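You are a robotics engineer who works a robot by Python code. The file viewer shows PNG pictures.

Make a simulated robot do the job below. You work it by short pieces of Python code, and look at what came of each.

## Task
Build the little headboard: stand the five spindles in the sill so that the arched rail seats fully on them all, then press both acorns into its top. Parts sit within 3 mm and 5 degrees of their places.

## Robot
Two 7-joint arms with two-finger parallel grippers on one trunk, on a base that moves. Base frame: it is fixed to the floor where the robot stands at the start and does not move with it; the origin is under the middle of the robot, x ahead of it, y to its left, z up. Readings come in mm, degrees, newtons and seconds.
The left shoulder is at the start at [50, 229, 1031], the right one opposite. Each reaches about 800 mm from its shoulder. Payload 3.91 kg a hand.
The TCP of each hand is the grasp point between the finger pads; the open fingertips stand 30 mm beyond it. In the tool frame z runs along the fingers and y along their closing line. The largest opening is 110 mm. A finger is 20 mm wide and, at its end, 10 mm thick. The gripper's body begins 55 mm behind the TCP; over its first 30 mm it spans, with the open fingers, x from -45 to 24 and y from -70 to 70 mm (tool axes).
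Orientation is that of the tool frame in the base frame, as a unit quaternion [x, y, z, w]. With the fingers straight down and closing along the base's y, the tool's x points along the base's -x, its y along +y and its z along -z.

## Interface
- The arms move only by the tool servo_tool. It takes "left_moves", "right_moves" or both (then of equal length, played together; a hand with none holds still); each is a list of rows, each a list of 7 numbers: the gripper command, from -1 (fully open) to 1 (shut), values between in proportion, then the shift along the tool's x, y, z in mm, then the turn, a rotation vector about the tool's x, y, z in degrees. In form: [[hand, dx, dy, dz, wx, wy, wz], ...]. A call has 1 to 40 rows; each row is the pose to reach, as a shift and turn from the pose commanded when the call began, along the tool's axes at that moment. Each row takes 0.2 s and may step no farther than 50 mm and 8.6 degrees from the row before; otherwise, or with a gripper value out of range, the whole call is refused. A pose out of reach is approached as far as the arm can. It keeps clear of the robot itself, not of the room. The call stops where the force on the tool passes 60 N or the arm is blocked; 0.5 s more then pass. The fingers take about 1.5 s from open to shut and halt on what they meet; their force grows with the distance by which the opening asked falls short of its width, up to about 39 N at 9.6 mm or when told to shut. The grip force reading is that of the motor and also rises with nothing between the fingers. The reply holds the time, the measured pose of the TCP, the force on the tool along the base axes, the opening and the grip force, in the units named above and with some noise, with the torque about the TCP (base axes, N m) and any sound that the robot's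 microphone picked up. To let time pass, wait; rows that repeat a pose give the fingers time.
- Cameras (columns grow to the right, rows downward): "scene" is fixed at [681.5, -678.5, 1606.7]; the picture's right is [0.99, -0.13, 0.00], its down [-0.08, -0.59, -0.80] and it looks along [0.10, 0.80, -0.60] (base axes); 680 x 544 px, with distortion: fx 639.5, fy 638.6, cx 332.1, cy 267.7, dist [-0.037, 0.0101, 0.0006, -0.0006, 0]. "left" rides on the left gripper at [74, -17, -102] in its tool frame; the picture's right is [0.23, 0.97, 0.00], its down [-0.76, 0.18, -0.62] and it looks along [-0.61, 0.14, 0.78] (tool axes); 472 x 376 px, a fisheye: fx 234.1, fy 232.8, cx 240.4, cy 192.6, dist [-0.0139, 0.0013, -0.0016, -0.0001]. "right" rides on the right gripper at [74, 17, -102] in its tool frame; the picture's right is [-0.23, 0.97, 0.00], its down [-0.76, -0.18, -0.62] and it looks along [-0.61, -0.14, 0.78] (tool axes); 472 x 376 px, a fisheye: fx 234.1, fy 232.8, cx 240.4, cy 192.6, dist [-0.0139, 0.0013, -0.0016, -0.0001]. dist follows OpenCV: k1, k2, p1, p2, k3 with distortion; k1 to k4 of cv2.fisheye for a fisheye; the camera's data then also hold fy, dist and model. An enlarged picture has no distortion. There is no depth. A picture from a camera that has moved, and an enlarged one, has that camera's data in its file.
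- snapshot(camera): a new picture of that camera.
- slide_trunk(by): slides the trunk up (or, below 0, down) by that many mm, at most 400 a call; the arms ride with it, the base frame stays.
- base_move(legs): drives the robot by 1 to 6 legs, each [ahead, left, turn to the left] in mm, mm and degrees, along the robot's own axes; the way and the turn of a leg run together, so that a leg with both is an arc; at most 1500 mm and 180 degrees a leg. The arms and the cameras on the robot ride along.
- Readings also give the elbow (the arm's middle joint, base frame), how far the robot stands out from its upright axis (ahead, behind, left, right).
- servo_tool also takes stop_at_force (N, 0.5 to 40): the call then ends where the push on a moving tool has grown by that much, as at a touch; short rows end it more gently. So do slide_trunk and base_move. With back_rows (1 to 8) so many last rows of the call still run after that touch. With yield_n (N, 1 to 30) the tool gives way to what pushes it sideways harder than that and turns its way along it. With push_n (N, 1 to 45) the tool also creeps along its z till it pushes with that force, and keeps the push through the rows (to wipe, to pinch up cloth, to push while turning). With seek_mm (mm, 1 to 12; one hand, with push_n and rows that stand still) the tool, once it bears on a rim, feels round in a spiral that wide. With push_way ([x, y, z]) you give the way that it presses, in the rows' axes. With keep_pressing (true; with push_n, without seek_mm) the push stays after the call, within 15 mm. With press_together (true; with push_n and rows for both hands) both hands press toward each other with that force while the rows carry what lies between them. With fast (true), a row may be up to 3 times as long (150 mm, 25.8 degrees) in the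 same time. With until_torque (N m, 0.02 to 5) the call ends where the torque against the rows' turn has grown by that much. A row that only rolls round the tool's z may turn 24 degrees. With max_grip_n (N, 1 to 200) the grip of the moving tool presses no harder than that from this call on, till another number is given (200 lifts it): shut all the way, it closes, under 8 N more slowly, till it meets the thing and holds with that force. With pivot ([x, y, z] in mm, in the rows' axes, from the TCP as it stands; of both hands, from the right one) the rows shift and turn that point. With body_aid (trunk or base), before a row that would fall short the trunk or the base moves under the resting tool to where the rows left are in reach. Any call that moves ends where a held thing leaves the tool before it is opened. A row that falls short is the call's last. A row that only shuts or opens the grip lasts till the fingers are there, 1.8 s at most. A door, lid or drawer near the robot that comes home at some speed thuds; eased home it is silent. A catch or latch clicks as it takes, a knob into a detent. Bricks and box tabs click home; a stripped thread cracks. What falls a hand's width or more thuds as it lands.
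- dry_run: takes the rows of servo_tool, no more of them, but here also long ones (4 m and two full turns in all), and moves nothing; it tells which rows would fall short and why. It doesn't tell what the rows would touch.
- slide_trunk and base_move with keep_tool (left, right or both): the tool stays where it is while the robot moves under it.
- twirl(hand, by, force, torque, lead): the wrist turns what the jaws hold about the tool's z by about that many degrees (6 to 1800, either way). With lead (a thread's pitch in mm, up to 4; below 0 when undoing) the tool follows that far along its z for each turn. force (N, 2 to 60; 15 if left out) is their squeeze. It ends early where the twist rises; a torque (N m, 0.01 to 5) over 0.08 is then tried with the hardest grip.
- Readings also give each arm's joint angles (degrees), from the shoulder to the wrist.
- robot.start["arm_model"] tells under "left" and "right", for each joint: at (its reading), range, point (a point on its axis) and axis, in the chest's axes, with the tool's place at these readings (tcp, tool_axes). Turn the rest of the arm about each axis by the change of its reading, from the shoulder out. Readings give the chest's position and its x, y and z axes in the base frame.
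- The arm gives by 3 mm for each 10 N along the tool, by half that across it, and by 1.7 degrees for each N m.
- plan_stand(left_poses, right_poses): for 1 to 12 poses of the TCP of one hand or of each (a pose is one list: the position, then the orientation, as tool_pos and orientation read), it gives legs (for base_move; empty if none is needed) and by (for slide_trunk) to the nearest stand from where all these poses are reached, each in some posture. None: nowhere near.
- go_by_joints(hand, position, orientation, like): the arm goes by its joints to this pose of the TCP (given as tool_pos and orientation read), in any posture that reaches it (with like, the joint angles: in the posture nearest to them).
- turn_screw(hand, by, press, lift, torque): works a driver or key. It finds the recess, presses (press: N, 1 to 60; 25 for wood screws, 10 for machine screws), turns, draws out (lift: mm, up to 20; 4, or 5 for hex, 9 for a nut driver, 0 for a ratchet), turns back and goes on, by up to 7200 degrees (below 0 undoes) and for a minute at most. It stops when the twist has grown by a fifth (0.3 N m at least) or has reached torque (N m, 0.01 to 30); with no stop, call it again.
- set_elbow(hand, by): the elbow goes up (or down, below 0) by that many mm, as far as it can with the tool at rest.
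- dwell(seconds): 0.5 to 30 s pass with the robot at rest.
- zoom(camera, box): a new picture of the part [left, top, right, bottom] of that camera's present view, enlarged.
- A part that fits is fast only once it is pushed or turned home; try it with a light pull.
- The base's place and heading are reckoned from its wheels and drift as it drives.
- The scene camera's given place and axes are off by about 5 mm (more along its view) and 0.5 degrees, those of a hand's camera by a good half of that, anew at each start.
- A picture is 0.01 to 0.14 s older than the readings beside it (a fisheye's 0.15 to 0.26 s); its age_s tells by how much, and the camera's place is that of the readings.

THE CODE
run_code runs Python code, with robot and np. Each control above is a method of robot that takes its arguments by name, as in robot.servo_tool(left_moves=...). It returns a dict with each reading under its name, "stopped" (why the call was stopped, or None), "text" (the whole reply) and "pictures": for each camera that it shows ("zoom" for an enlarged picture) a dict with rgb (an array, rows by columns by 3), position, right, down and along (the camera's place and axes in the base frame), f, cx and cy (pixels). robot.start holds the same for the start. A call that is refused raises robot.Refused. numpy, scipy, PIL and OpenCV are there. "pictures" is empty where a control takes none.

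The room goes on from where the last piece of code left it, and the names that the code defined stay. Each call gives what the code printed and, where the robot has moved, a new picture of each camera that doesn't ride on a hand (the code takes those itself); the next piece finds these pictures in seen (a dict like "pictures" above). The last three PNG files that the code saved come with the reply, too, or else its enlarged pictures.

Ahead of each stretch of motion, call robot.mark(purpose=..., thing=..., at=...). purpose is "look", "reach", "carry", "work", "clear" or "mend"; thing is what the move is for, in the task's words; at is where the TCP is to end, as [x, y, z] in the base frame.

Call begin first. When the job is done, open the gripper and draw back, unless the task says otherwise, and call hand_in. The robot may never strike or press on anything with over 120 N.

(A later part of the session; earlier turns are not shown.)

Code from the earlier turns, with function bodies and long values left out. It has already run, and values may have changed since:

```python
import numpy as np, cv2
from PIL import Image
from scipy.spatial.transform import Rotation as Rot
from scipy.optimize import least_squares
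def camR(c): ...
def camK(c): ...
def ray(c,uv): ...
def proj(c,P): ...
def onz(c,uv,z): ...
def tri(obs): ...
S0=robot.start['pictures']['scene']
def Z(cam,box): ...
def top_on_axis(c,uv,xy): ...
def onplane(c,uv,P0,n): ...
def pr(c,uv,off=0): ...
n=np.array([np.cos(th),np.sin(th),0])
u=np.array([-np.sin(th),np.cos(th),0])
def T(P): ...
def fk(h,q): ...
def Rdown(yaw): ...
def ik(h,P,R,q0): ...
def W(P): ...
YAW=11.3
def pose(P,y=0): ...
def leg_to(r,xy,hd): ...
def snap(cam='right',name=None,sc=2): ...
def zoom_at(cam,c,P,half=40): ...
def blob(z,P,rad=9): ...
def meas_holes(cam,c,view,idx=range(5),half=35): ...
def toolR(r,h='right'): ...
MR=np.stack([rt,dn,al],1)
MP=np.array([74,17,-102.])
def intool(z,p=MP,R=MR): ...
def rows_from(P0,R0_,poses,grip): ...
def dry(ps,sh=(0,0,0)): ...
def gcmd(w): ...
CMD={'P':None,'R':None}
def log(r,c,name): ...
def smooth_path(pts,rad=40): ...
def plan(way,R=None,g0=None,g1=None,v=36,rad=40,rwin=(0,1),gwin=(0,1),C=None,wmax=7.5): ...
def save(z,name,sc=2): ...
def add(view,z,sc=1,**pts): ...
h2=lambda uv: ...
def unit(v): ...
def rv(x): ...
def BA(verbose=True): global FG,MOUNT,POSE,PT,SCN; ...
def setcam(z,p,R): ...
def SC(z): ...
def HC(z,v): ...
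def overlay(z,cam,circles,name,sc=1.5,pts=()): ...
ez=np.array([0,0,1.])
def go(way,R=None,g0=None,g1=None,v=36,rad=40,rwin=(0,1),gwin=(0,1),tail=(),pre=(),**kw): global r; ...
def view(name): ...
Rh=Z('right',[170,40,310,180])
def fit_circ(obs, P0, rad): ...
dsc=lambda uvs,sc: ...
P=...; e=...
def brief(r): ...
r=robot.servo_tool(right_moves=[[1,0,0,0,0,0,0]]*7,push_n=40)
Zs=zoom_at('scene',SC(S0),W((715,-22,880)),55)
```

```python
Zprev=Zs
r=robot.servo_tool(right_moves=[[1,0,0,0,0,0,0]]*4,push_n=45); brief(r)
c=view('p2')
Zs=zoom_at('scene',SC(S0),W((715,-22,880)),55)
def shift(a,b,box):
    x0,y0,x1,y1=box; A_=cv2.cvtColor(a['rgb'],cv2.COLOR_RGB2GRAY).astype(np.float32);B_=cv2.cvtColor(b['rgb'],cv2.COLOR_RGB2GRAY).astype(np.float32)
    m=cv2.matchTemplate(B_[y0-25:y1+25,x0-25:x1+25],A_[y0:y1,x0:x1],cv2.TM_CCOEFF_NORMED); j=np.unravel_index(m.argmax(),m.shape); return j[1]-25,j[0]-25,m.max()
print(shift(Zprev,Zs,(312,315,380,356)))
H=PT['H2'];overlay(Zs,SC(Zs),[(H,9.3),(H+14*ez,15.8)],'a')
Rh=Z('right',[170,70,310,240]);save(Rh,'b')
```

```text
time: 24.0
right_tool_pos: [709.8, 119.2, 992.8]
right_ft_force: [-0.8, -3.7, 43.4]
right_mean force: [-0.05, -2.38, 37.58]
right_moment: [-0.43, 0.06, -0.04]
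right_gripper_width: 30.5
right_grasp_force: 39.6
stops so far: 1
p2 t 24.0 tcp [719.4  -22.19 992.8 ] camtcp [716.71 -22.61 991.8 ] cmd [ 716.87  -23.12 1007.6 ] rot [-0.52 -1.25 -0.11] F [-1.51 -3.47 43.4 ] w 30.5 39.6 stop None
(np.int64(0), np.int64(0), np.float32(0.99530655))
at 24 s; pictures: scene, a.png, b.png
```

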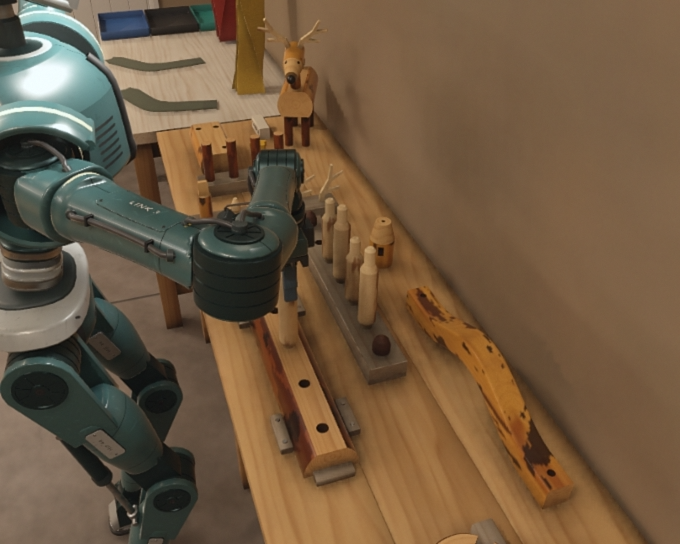

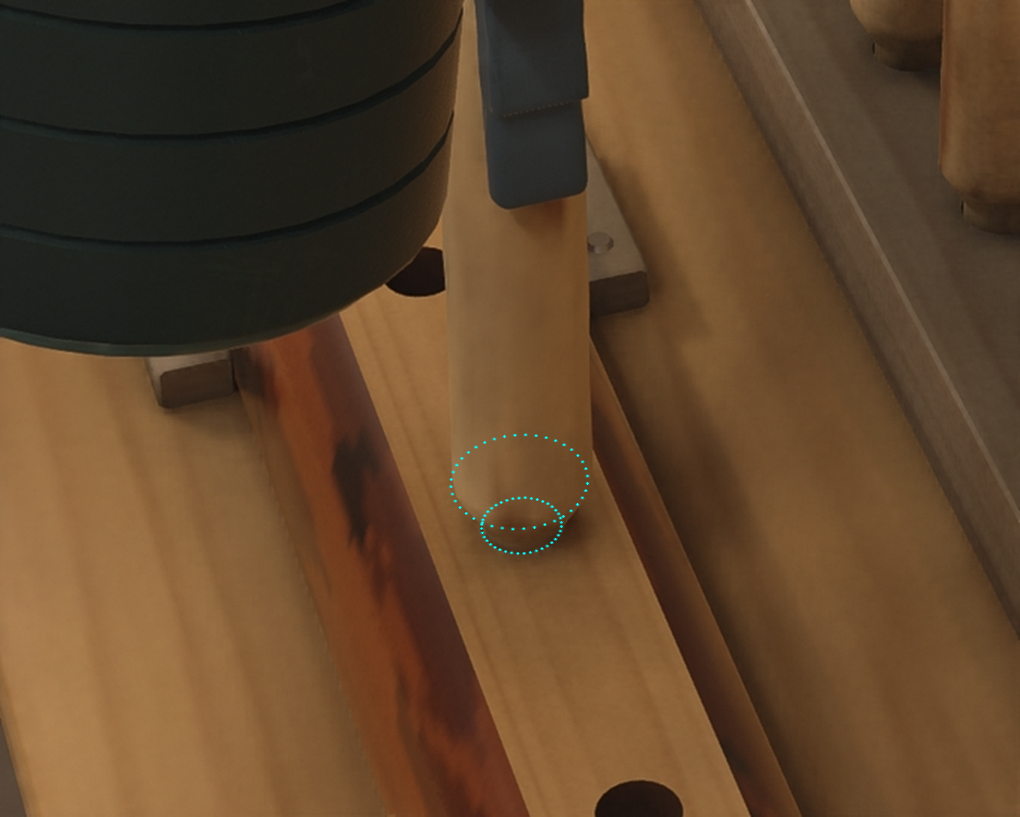

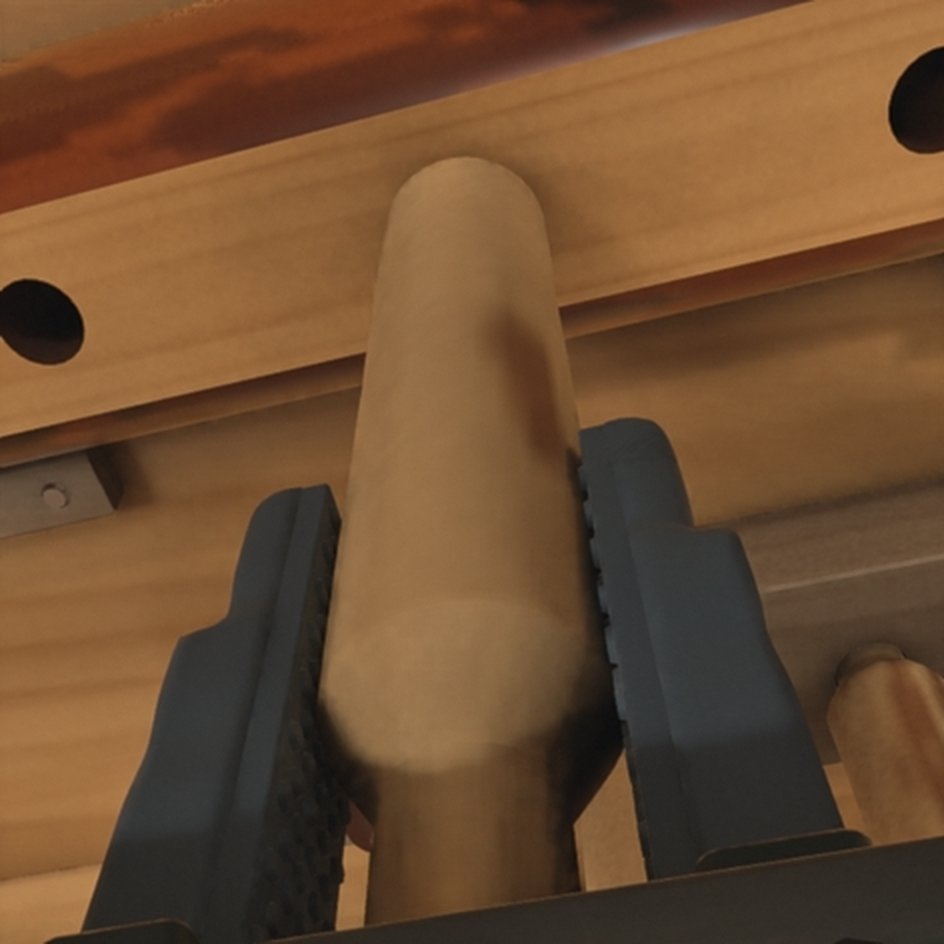

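```python
r=robot.servo_tool(right_moves=[[1,0,0,-5,0,0,0],[1,0,0,-11,0,0,0],[1,0,0,-14,0,0,0],[1,0,0,-14.5,0,0,0]]); brief(r)
c=view('pull')
Zs2=zoom_at('scene',SC(S0),W((715,-22,880)),55);print(shift(Zs,Zs2,(312,315,380,356)))
```

```text
time: 25.1
right_tool_pos: [708.1, 118.2, 992.5]
right_ft_force: [2.1, -0.8, 9.9]
right_moment: [-0.06, -0.31, 0.01]
right_gripper_width: 30.5
right_grasp_force: 38.6
stops so far: 1
pull t 25.1 tcp [717.53 -22.84 992.5 ] camtcp [717.18 -23.71 991.69] cmd [ 716.87  -23.12 1007.6 ] rot [-0.16 -1.47 -0.09] F [ 1.9 -1.2  9.9] w 30.5 38.6 stop None
(np.int64(0), np.int64(0), np.float32(0.99200517))
at 25 s; pictures: scene, 118_zoom.png
```

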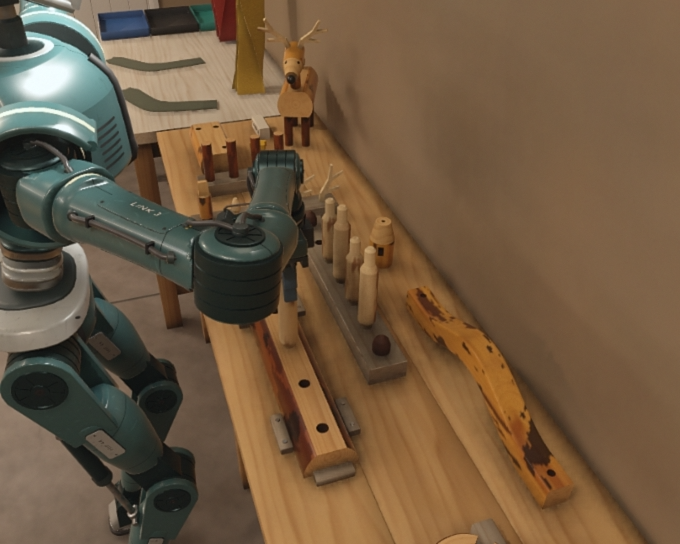

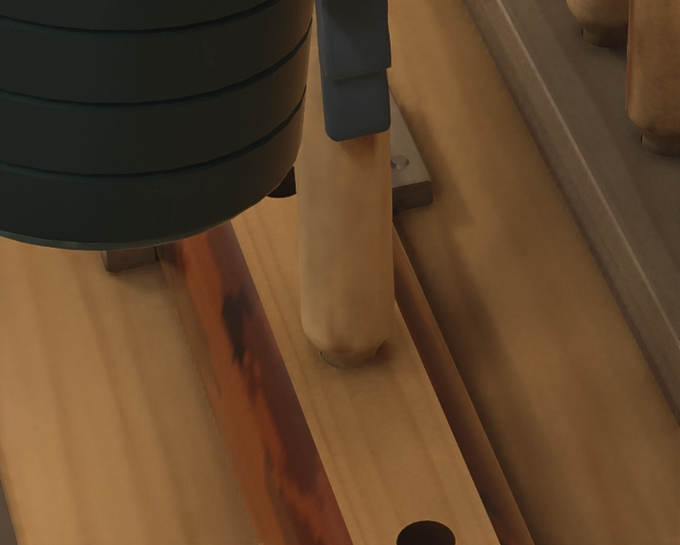

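```python
r=robot.servo_tool(right_moves=[[1,0,0,-4.5,0,0,0],[1,0,0,-7,0,0,0]]); brief(r)
c=view('pull')
Zs2=zoom_at('scene',SC(S0),W((715,-22,880)),55);print(shift(Zs,Zs2,(312,315,380,356)))
```

```text
time: 25.9
right_tool_pos: [708.2, 117.7, 995.1]
right_ft_force: [2.7, 0.1, -2.7]
right_moment: [0.06, -0.46, 0.04]
right_gripper_width: 30.5
right_grasp_force: 38.8
stops so far: 1
pull t 25.9 tcp [717.53 -23.35 995.1 ] camtcp [715.74 -24.46 993.96] cmd [ 716.87  -23.12 1007.6 ] rot [ 0.09 -1.2  -0.21] F [ 2.67 -0.43 -2.7 ] w 30.5 38.8 stop None
(np.int64(-4), np.int64(-2), np.float32(0.979596))
at 26 s; pictures: scene, 122_zoom.png
```

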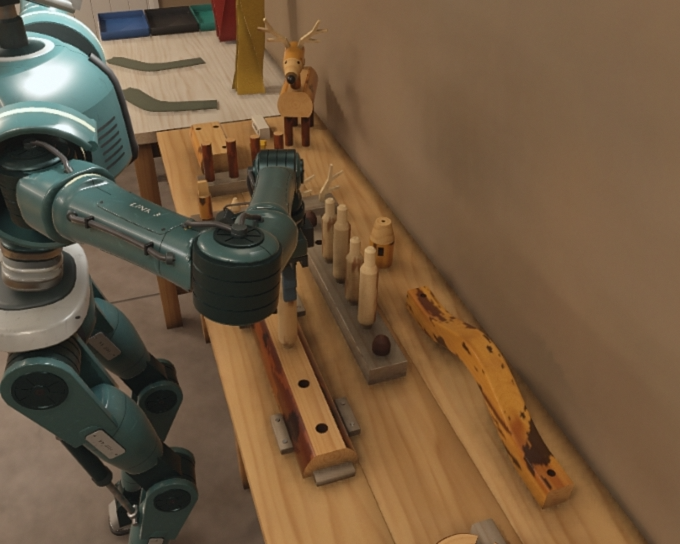

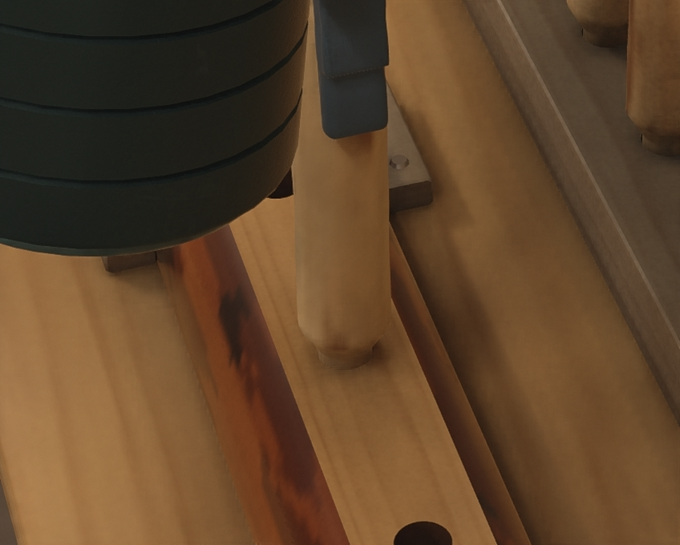

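```python
def crops(zs,box,name,sc=4):
    x0,y0,x1,y1=box; ims=[np.array(Image.fromarray(z['rgb'][y0:y1,x0:x1]).resize(((x1-x0)*sc,(y1-y0)*sc),Image.BICUBIC)) for z in zs]
    im=np.concatenate(ims,1).astype(float); im=np.clip((im-im.min())/(im.max()-im.min())*255,0,255).astype(np.uint8); Image.fromarray(im).save(name+'.png')
crops([Zs,Zs2],(285,280,415,390),'a')
print(shift(Zs,Zs2,(215,260,270,380)))
Zv=Z('scene',[220,330,400,500]);save(Zv,'b',1.5)
for i in (0,1):
    z=SC(zoom_at('scene',SC(S0),PT['H%d'%i],45));print(T(blob(z,PT['H%d'%i])[1]-PT['H%d'%i]))
```

```text
(np.int64(-3), np.int64(0), np.float32(0.99772877))
[-0.8   0.01  0.  ]
[-0.78 -0.05  0.  ]
at 26 s; pictures: a.png, b.png
```

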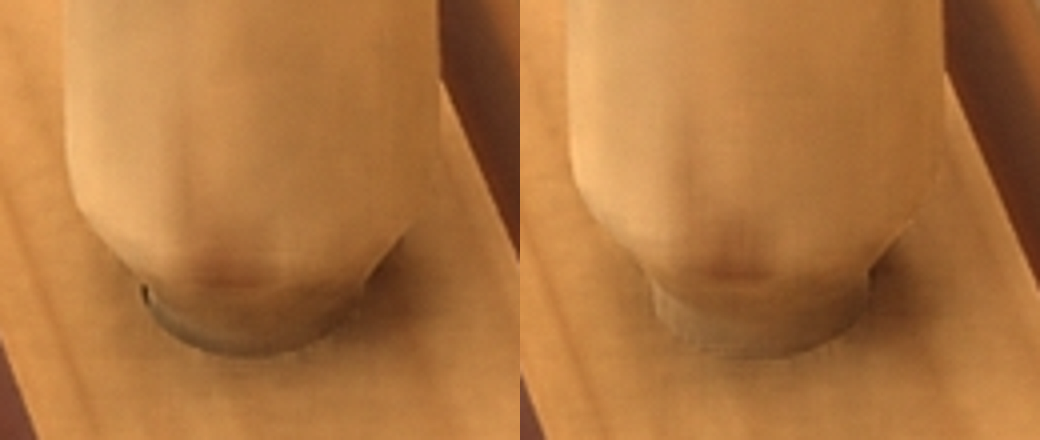

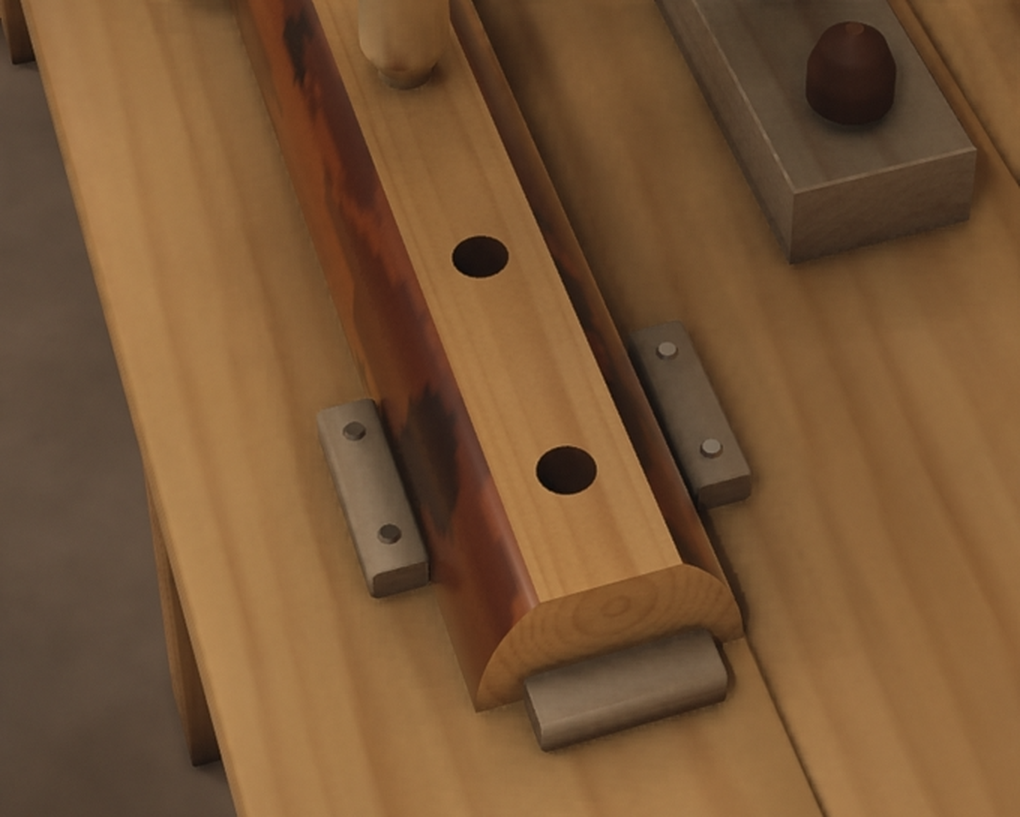

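```python
def est(r,c):
    Rt=Rot.concatenate([Rot.from_matrix(camR(c)@MR.T),Rot.from_quat(r['right_orientation'])]).mean().as_matrix()
    return (c['position']-Rt@MP+np.array(r['right_tool_pos']))/2,Rt
def sync(c,w=1.0):
    P,R=est(r,c); CMD['P']=CMD['P']*(1-w)+w*P; CMD['R']=Rot.from_matrix([CMD['R'],R]).mean([1-w+1e-9,w]).as_matrix()
    print('est',T(P),'tilt',T(Rot.from_matrix(R@RD.T).as_rotvec(degrees=True)))
RD=Rdown(YAW)
sync(c); p=T(CMD['P'])
robot.mark(purpose='clear',thing='tall spindle',at=list(W((715,-23,1090))))
r=robot.servo_tool(right_moves=[[gcmd(50),0,0,0,0,0,0]])
c=view('open'); sync(c); p=T(CMD['P'])
s=T(PT['s3'])
robot.mark(purpose='reach',thing='medium spindle',at=list(W(s-[0,0,50])))
go([(p[0],p[1],1098),(s[0],s[1],1085),(s[0],s[1],s[2]+25)],R=RD,g0=gcmd(50),v=42,rad=[35,40],rwin=(.2,.8))
c=view('h3'); sync(c)
Zv=zoom_at('scene',SC(S0),W((715,-23,950)),80)
```

```text
est [716.64 -23.77 994.51] tilt [ 0.07 -0.95 -0.04]
open t 26.7 tcp [715.69 -23.39 996.  ] camtcp [715.29 -24.4  994.48] cmd [716.64 -23.77 994.51] rot [-0.22  1.15 -0.08] F [-0.59  0.63 -0.5 ] w 50.4 0.0 stop None
est [715.58 -23.85 995.3 ] tilt [-0.13  0.1  -0.09]
h3 t 29.5 tcp [ 862.81  133.12 1034.8 ] camtcp [ 861.86  130.62 1032.84] cmd [ 862.74  130.15 1034.47] rot [ 0.07 -0.05 -0.16] F [ 0.04 -0.31 -0.4 ] w 50.4 0.0 stop None
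est [ 862.32  131.92 1033.81] tilt [ 0.09 -0.03 -0.1 ]
at 30 s; pictures: scene, 131_zoom.png
```

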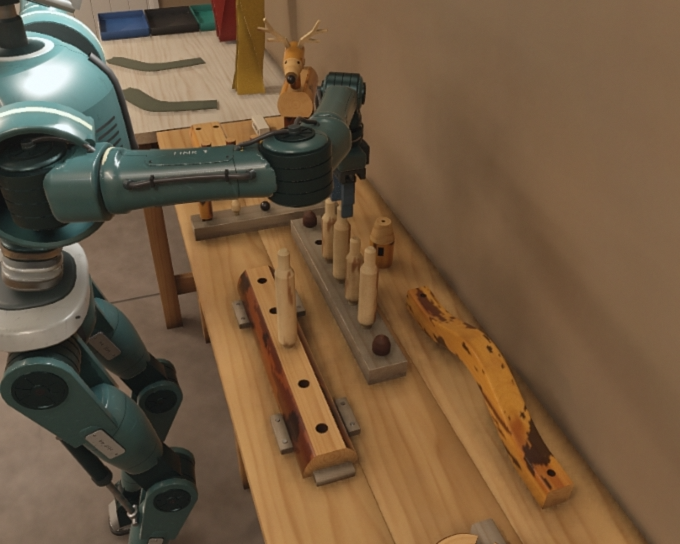

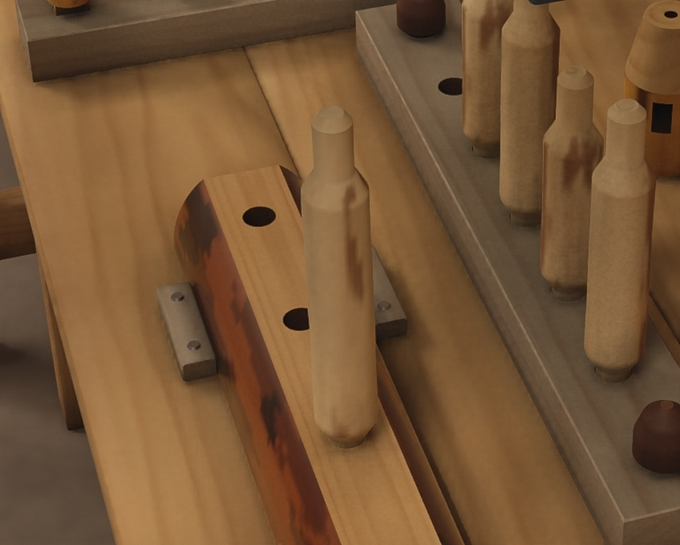

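```python
print('tall top',T(top_on_axis(SC(Zv),(332,112),PT['H2'][:2])))
def holes_now(idx):
    for i in idx:
        z=SC(zoom_at('scene',SC(S0),PT['H%d'%i],45));b=blob(z,PT['H%d'%i]);print(i,None if b is None else T(b[1]))
holes_now([0,1,4])
def pick(k):
    s=T(PT[k]); go([(s[0],s[1]+.3,s[2]-53)],R=RD,g0=gcmd(50),g1=gcmd(42),v=30,tail=[1])
    c=view('g'+k); sync(c,.5); return 28<r['right_gripper_width']<33 and r['stopped'] is None
if pick('s3'):
    p=T(CMD['P']); h=T(PT['H3'])-[.7,0,0]
    robot.mark(purpose='carry',thing='medium spindle',at=list(W((h[0],h[1],964))))
    go([(p[0],p[1],1032),(h[0],h[1],1028),(h[0],h[1],1009)],R=RD,g0=1,v=36,rad=[34,18],tail=[1,1])
    c=view('R6'); sync(c,.5)
    Zs=zoom_at('scene',SC(S0),W((h[0],h[1],890)),55); Rh=Z('right',[170,40,310,180]); save(Zs,'a',1.5);save(Rh,'b')
```

```text
tall top [ 714.91  -23.31 1046.43]
0 [ 715.93 -213.46  845.38]
1 [ 715.07 -118.45  845.38]
4 [712.56 166.64 845.34]
gs3 t 31.4 tcp [862.73 128.64 957.6 ] camtcp [861.73 128.75 955.67] cmd [862.74 130.45 956.47] rot [ 0.09 -0.07 -0.  ] F [ 0.53  0.1  -0.3 ] w 30.2 38.9 stop None
est [862.2  128.69 956.61] tilt [ 0.1  -0.04 -0.03]
R6 t 33.7 tcp [ 714.6    71.67 1009.9 ] camtcp [ 714.29   70.55 1008.38] cmd [ 713.57   71.78 1009.  ] rot [ 0.1  -0.09  0.01] F [ 0.29 -0.57 -0.5 ] w 30.2 39.4 stop None
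est [ 714.4    71.1  1009.12] tilt [ 0.1  -0.05 -0.02]
at 34 s; pictures: scene, a.png, b.png
```

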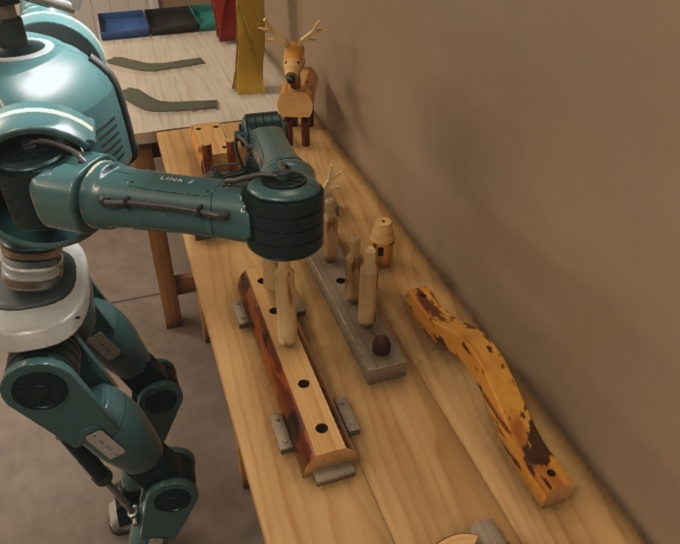

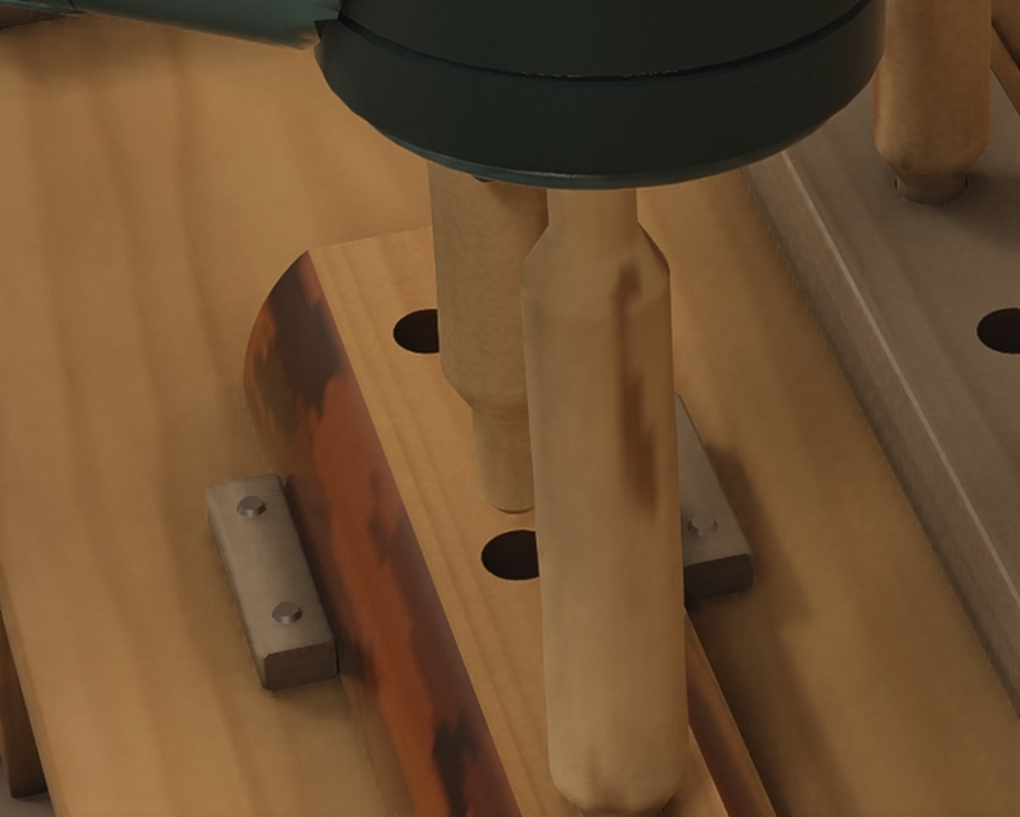

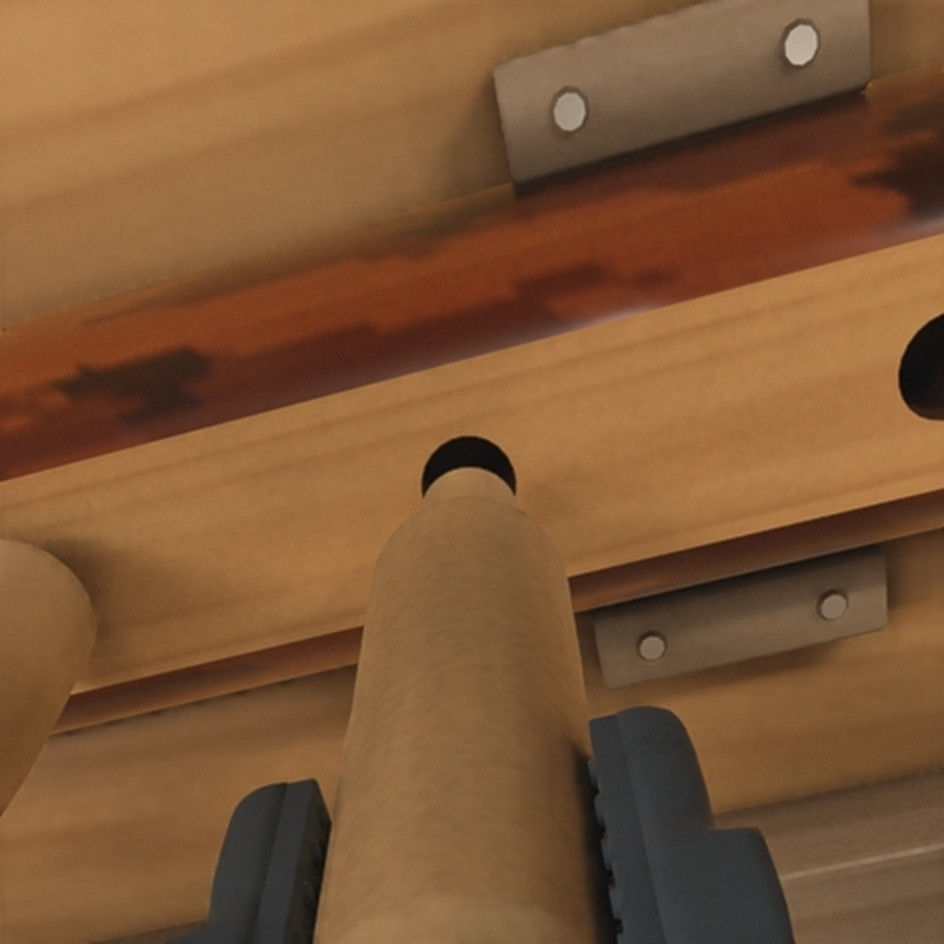

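```python
ZS=845.4
def crescent(z,pose,zh,zt,Hguess,rh=9.4,rt=9.2):
    cam=HC(z,pose); uv=proj(cam,Hguess); g=cv2.GaussianBlur(z['rgb'][...,0].astype(np.float32),(0,0),.7)
    yy,xx=np.mgrid[:g.shape[0],:g.shape[1]]; rp=np.linalg.norm(proj(cam,Hguess+rh*u)-uv); m=np.hypot(xx-uv[0],yy-uv[1])<2*rp
    b=((g<(np.percentile(g[m],1)+np.percentile(g[m],60))/2)&m).astype(np.uint8)
    cc=max(cv2.findContours(b,cv2.RETR_EXTERNAL,cv2.CHAIN_APPROX_NONE)[0],key=len)[:,0,:].astype(float)
    d=ray(cam,cc); o=cam['position']; A_=(o+d*((zh-o[2])/d[:,2])[:,None])[:,:2]; B_=(o+d*((zt-o[2])/d[:,2])[:,None])[:,:2]
    def f(x):
        a=np.linalg.norm(A_-x[:2],axis=1)-(rh-.15); b=np.linalg.norm(B_-x[2:],axis=1)-(rt+.15); return np.where(abs(a)<abs(b),a,b)
    best=min((least_squares(f,np.r_[Hguess[:2]+e1,Hguess[:2]+e2],loss='soft_l1',f_scale=.3) for e1,e2 in np.random.RandomState(0).randn(12,2,2)*1.5),key=lambda s:s.cost)
    x=best.x; Hh,Tt=T(np.r_[x[:2],zh]),T(np.r_[x[2:],zt]); print('hole',Hh,'tenon',Tt,'rms',best.fun.std().round(2)); return (Hh-Tt)[:2]
def press(dxy,ztop,thing):
    p=T(CMD['P']); x,y=p[:2]+dxy; zf=ztop-55
    robot.mark(purpose='work',thing=thing,at=list(W((x,y,zf))))
    zs=[p[2]-4,p[2]-12,p[2]-20]; zs+=list(np.linspace(p[2]-20,zf-14,7)[1:])+[zf-15]
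    global r
    r=robot.servo_tool(right_moves=rows_from(CMD['P'],CMD['R'],[(W((x,y,z_)),RD) for z_ in zs],1))
    if r['stopped']: CMD['P']=np.array(r['right_tool_pos']);CMD['R']=toolR(r)
    else: CMD['P'],CMD['R']=W((x,y,zs[-1])),RD
    brief(r); return view('press')
ps_=est(r,c)
d=crescent(Rh,ps_,ZS,ps_[0][2]-148.2+5,W(h)); print(d)
if np.linalg.norm(d)<3:
    c=press(d,1016.4,'medium spindle')
    Zs=zoom_at('scene',SC(S0),W((h[0],h[1],870)),55);H=W(h);overlay(Zs,SC(Zs),[(H,9.3),(H+14*ez,15.8)],'a')
    Rh=Z('right',[170,40,310,180]);overlay(Rh,HC(Rh,est(r,c)),[(H+14*ez,15.8)],'b',2)
```

```text
hole [713.92  71.9  845.4 ] tenon [713.92  71.88 865.92] rms 0.11
[-0.01  0.03]
time: 36.0
right_tool_pos: [688.1, 211.2, 961.8]
right_ft_force: [-1.0, -3.5, 36.1]
right_moment: [-0.21, 0.09, 0.0]
right_gripper_width: 30.2
right_grasp_force: 39.0
stops so far: 1
press t 36.0 tcp [716.14  72.28 961.8 ] camtcp [714.21  71.64 961.93] cmd [713.98  71.46 946.4 ] rot [ 0.03 -0.65  0.07] F [-1.67 -3.24 36.1 ] w 30.2 39.0 stop None
at 36 s; pictures: scene, a.png, b.png
```

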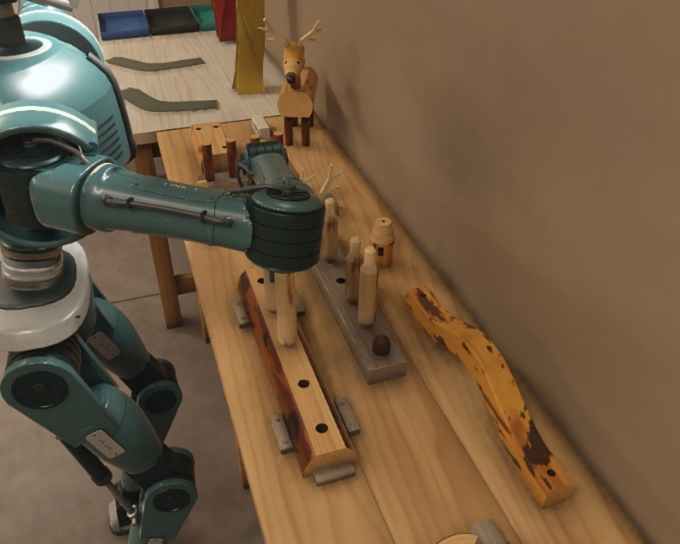

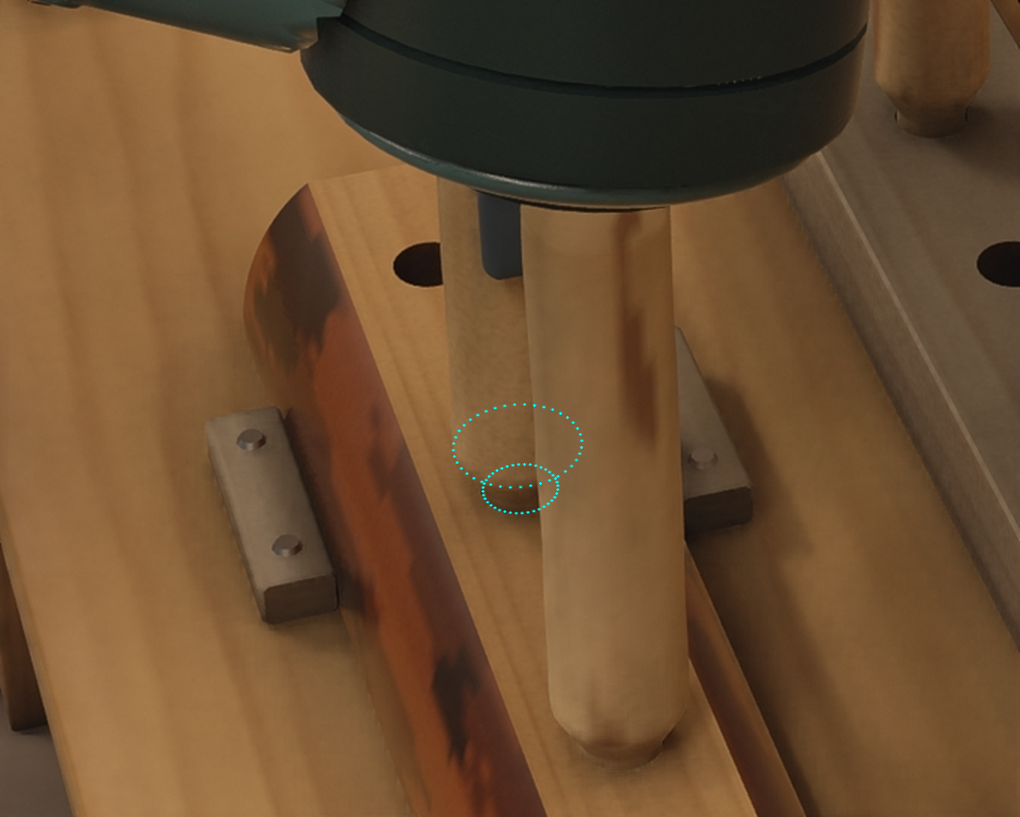

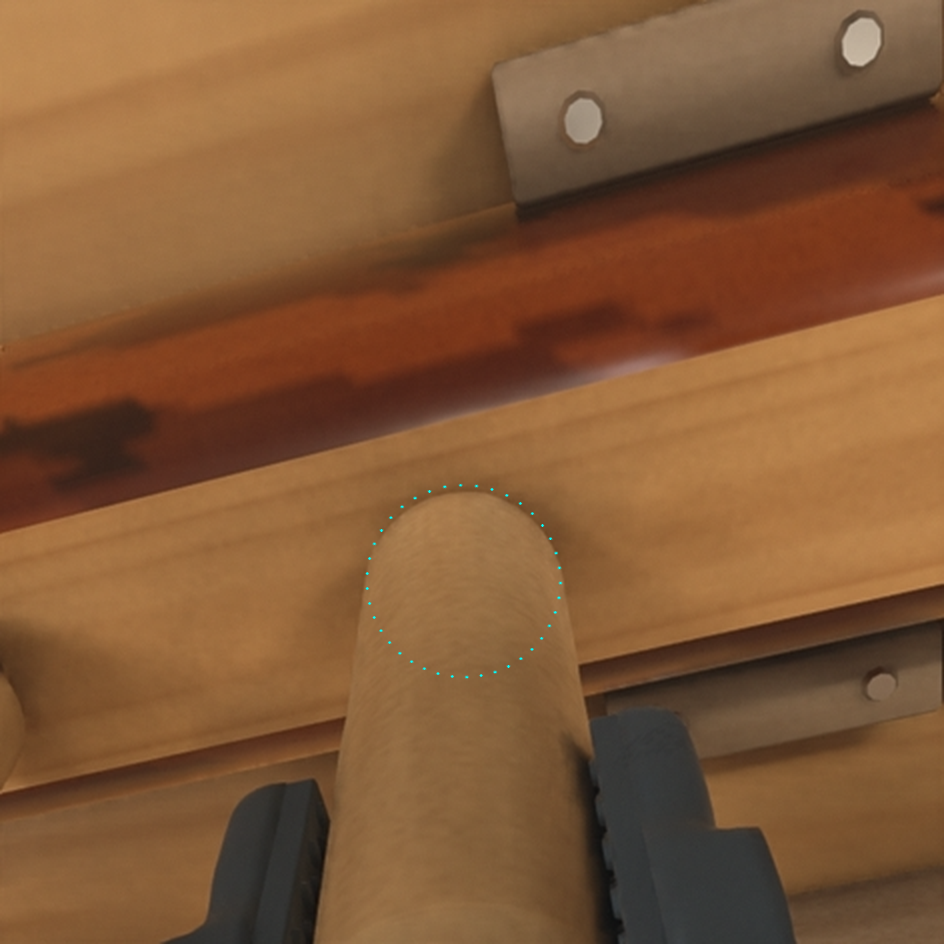

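```python
def pull_release(c,thing,wopen=50,extra=2.5):
    global r
    p=T(CMD['P']); zf=est(r,c)[0][2]
    zs=[p[2]+5,zf-2,zf+extra]
    r=robot.servo_tool(right_moves=rows_from(CMD['P'],CMD['R'],[(W((p[0],p[1],z_)),CMD['R']) for z_ in zs],1)); CMD['P']=W((p[0],p[1],zs[-1]))
    view('pull')
    robot.mark(purpose='clear',thing=thing,at=list(W((p[0],p[1],zf+95))))
def fetch(k,i,thing,zclear,zcarry,via=None):
    global h,c,Rh,Zs,ps_
    p=T(CMD['P']); s=T(PT[k])
    r_=robot.servo_tool(right_moves=[[gcmd(50),0,0,0,0,0,0]])
    robot.mark(purpose='reach',thing=thing,at=list(W(s-[0,0,53])))
    go([(p[0],p[1],zclear),(s[0],s[1],max(s[2]+70,zclear-15)),(s[0],s[1],s[2]+15)],R=RD,g0=gcmd(50),v=42,rad=[35,35])
    c=view('h'+k); sync(c,.5)
    if r['stopped'] or not pick(k): return None
    p=T(CMD['P']); h=T(PT['H%d'%i])-[.7,0,0]; Lt=s[2]-53-808.3
    robot.mark(purpose='carry',thing=thing,at=list(W((h[0],h[1],s[2]-47))))
    way=[(p[0],p[1],zcarry)]+([(v_[0],v_[1],zcarry) for v_ in via] if via else [])+[(h[0],h[1],zcarry-4),(h[0],h[1],ZS+15+Lt)]
    go(way,R=RD,g0=1,v=38,rad=[34]+[60]*len(via or [])+[18],tail=[1,1])
    c=view('hov'); sync(c,.5); ps_=est(r,c)
    Zs=zoom_at('scene',SC(S0),W((h[0],h[1],890)),55); Rh=Z('right',[170,40,310,180]); save(Zs,'a',1.);save(Rh,'b',1.5)
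    return crescent(Rh,ps_,ZS,ps_[0][2]-Lt+5,W(h))
pull_release(c,'medium spindle')
d=fetch('s2',4,'short spindle',1082,1006); print(d)
```

```text
pull t 37.0 tcp [715.77  71.43 964.1 ] camtcp [714.17  71.18 963.85] cmd [713.98  71.46 964.31] rot [ 0.26 -0.33  0.04] F [ 0.65  0.69 -1.4 ] w 30.2 39.2 stop None
hs2 t 40.3 tcp [863.11 204.03 998.7 ] camtcp [862.91 202.35 997.18] cmd [862.76 200.72 998.44] rot [-0.04 -0.13  0.08] F [-0.63 -0.59  0.4 ] w 50.5 0.0 stop None
est [863.06 203.18 997.97] tilt [-0.09 -0.17  0.13]
gs2 t 42.0 tcp [862.01 199.05 931.3 ] camtcp [860.97 198.39 929.72] cmd [862.76 201.02 930.44] rot [-0.07 -0.16 -0.01] F [-0.1  -0.49  0.2 ] w 30.1 39.2 stop None
est [861.48 198.76 930.5 ] tilt [-0.1  -0.13  0.08]
hov t 44.3 tcp [713.11 168.33 984.3 ] camtcp [713.15 165.92 982.11] cmd [712.79 166.87 982.54] rot [ 0.06  0.21 -0.01] F [ 0.71  0.47 -1.4 ] w 30.1 39.0 stop None
est [713.13 167.19 983.2 ] tilt [0.1  0.21 0.03]
hole [711.96 167.51 845.4 ] tenon [712.54 167.08 866.06] rms 0.11
[-0.58  0.44]
at 44 s; pictures: scene, a.png, b.png
```

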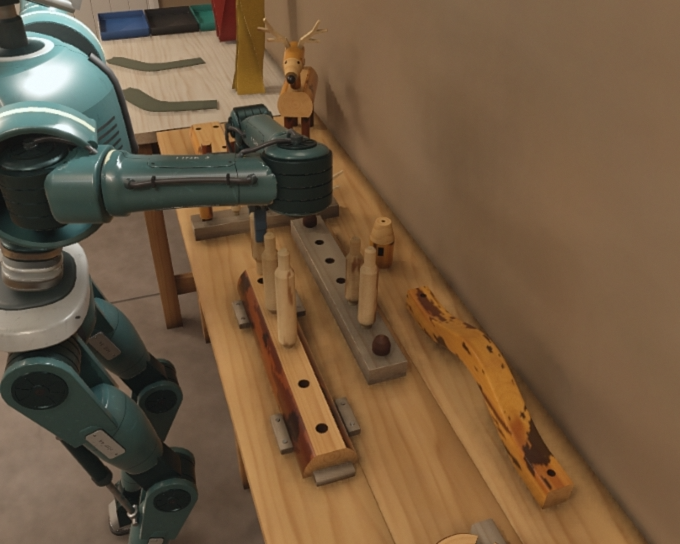

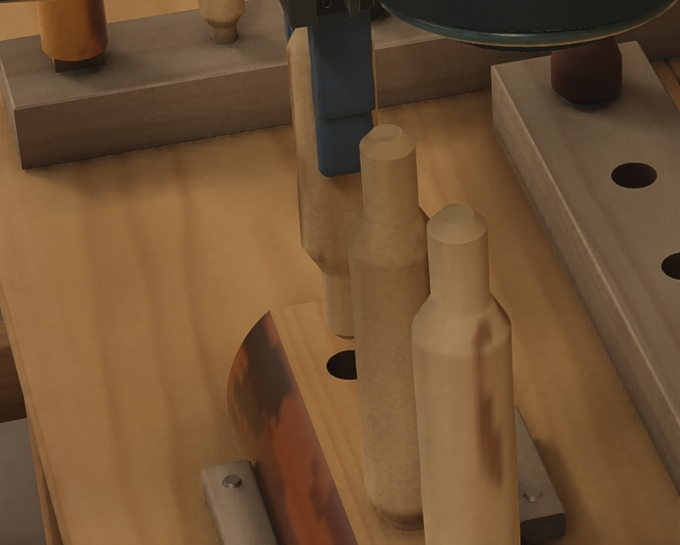

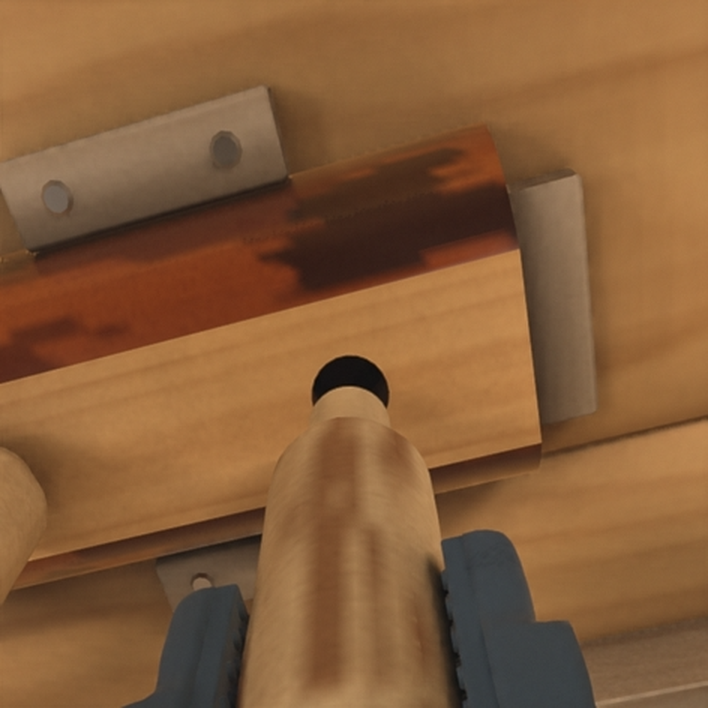

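```python
print('tops',T(top_on_axis(SC(Zs),(388,132),(PT['H3']-.7*n)[:2])),T(top_on_axis(SC(Zs),(457.5,212.5),(PT['H2']-.7*n)[:2])))
c=press(d,990.4,'short spindle')
Zp=zoom_at('scene',SC(S0),W((h[0],h[1],870)),45)
if r['stopped'] is None and abs(est(r,c)[0][2]-935.4)<2:
    pull_release(c,'short spindle',extra=4)
Zq=zoom_at('scene',SC(S0),W((h[0],h[1],870)),45)
crops([Zp,Zq],(260,200,420,390),'a',3)
```

```text
tops [ 714.23   71.64 1016.13] [ 715.04  -23.5  1046.57]
time: 46.4
right_tool_pos: [667.1, 305.8, 935.4]
right_ft_force: [-1.4, -5.9, 35.4]
right_moment: [-0.36, 0.05, 0.02]
right_gripper_width: 30.2
right_grasp_force: 39.1
stops so far: 1
press t 46.4 tcp [714.09 169.16 935.4 ] camtcp [712.11 167.57 934.51] cmd [712.38 167.46 920.4 ] rot [-0.16 -0.12  0.14] F [-2.53 -5.51 35.4 ] w 30.2 39.1 stop None
pull t 47.5 tcp [713.17 168.12 938.7 ] camtcp [713.47 166.49 938.3 ] cmd [712.38 167.46 938.95] rot [ 0.1  -0.03 -0.04] F [ 1.16 -0.84 -0.3 ] w 30.1 39.1 stop None
at 47 s; pictures: scene, a.png
```

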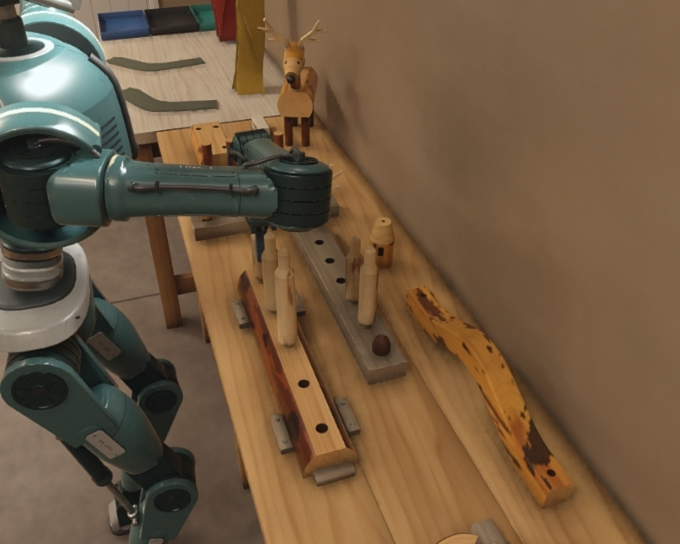

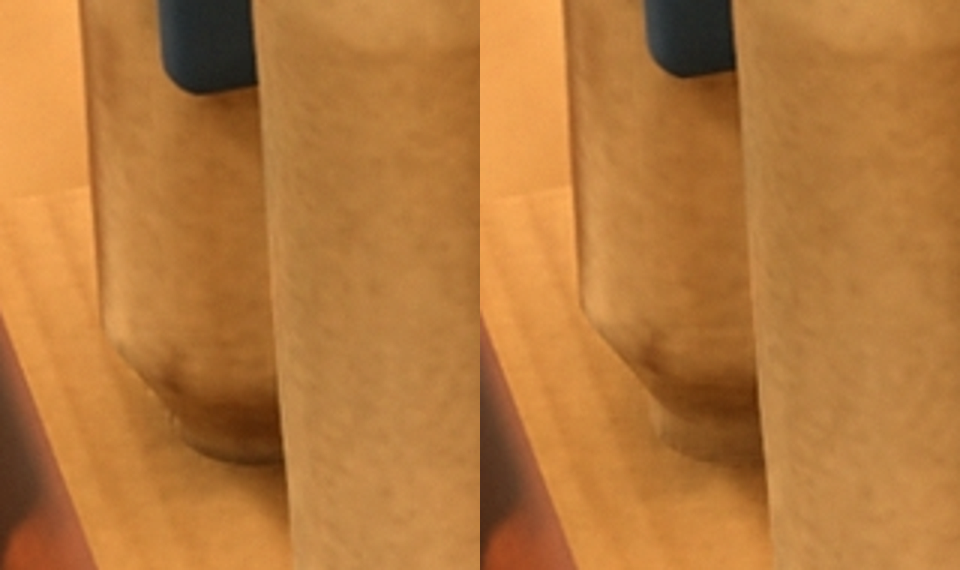

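```python
robot.mark(purpose='work',thing='short spindle',at=list(W((h[0],h[1],935))))
r=robot.servo_tool(right_moves=[[1,0,0,3,0,0,0],[1,0,0,5.5,0,0,0]]); CMD['P']=CMD['P']-5.5*ez
c=view('reseat')
def fetch(k,i,thing,zclear,zcarry,via=None,via0=None,prev=''):
    global h,c,Rh,Zs,ps_
    p=T(CMD['P']); s=T(PT[k])
    robot.mark(purpose='clear',thing=prev,at=list(W((p[0],p[1],zclear))))
    r_=robot.servo_tool(right_moves=[[gcmd(50),0,0,0,0,0,0]])
    robot.mark(purpose='reach',thing=thing,at=list(W(s-[0,0,53])))
    go([(p[0],p[1],zclear)]+[(v_[0],v_[1],zclear) for v_ in via0 or []]+[(s[0],s[1],max(s[2]+70,zclear-15)),(s[0],s[1],s[2]-52)],R=RD,g0=gcmd(50),v=38,rad=[35]+[60]*len(via0 or [])+[35],tail=[1])
    c=view('g'+k); sync(c,.3)
    if r['stopped'] or not 28<r['right_gripper_width']<33 or np.linalg.norm(r['right_ft_force'])>8: return None
    p=T(CMD['P']); h=T(PT['H%d'%i])-[.7,0,0]; Lt=est(r,c)[0][2]-808.3
    robot.mark(purpose='carry',thing=thing,at=list(W((h[0],h[1],s[2]-47))))
    way=[(p[0],p[1],zcarry)]+([(v_[0],v_[1],zcarry) for v_ in via] if via else [])+[(h[0],h[1],zcarry-4),(h[0],h[1],ZS+15+Lt)]
    go(way,R=RD,g0=1,v=38,rad=[34]+[60]*len(via or [])+[18],tail=[1,1])
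    c=view('hov'); sync(c,.3); ps_=est(r,c)
    Zs=zoom_at('scene',SC(S0),W((h[0],h[1],890)),55); Rh=Z('right',[170,40,310,180]); save(Zs,'a',1.);save(Rh,'b',1.5)
    return crescent(Rh,ps_,ZS,ps_[0][2]-Lt+5,W(h))
if est(r,c)[0][2]<937.3:
    # tip is carried above the near acorn's top (874); the hand's body stays above the tall spindle (1047)
    d=fetch('s5',1,'medium spindle',1064,1040,via0=[(790,140)],prev='short spindle'); print(d)
    Zv=zoom_at('scene',SC(S0),W((714,70,1000)),45); save(Zv,'c',1)
```

```text
reseat t 48.0 tcp [713.62 166.8  935.7 ] camtcp [713.3  165.28 935.29] cmd [712.38 167.46 933.45] rot [ 0.07 -0.01  0.07] F [-0.16 -0.78  3.9 ] w 30.1 38.8 stop None
gs5 t 53.1 tcp [865.01  -8.97 958.1 ] camtcp [865.17 -11.21 956.92] cmd [864.66  -9.94 957.65] rot [0.02 0.06 0.07] F [ 0.37 -0.18 -0.5 ] w 30.4 39.0 stop None
est [865.11 -10.14 957.53] tilt [0.01 0.03 0.01]
hov t 55.6 tcp [ 716.12 -117.19 1009.3 ] camtcp [ 715.06 -118.13 1009.77] cmd [ 715.17 -118.4  1009.63] rot [0.06 0.08 0.13] F [-0.06 -0.29 -0.8 ] w 30.4 38.9 stop None
est [ 715.62 -117.71 1009.57] tilt [0.03 0.04 0.09]
hole [ 715.19 -117.4   845.4 ] tenon [ 714.38 -117.23  865.34] rms 0.13
[ 0.81 -0.17]
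at 56 s; pictures: scene, a.png, b.png, c.png
```

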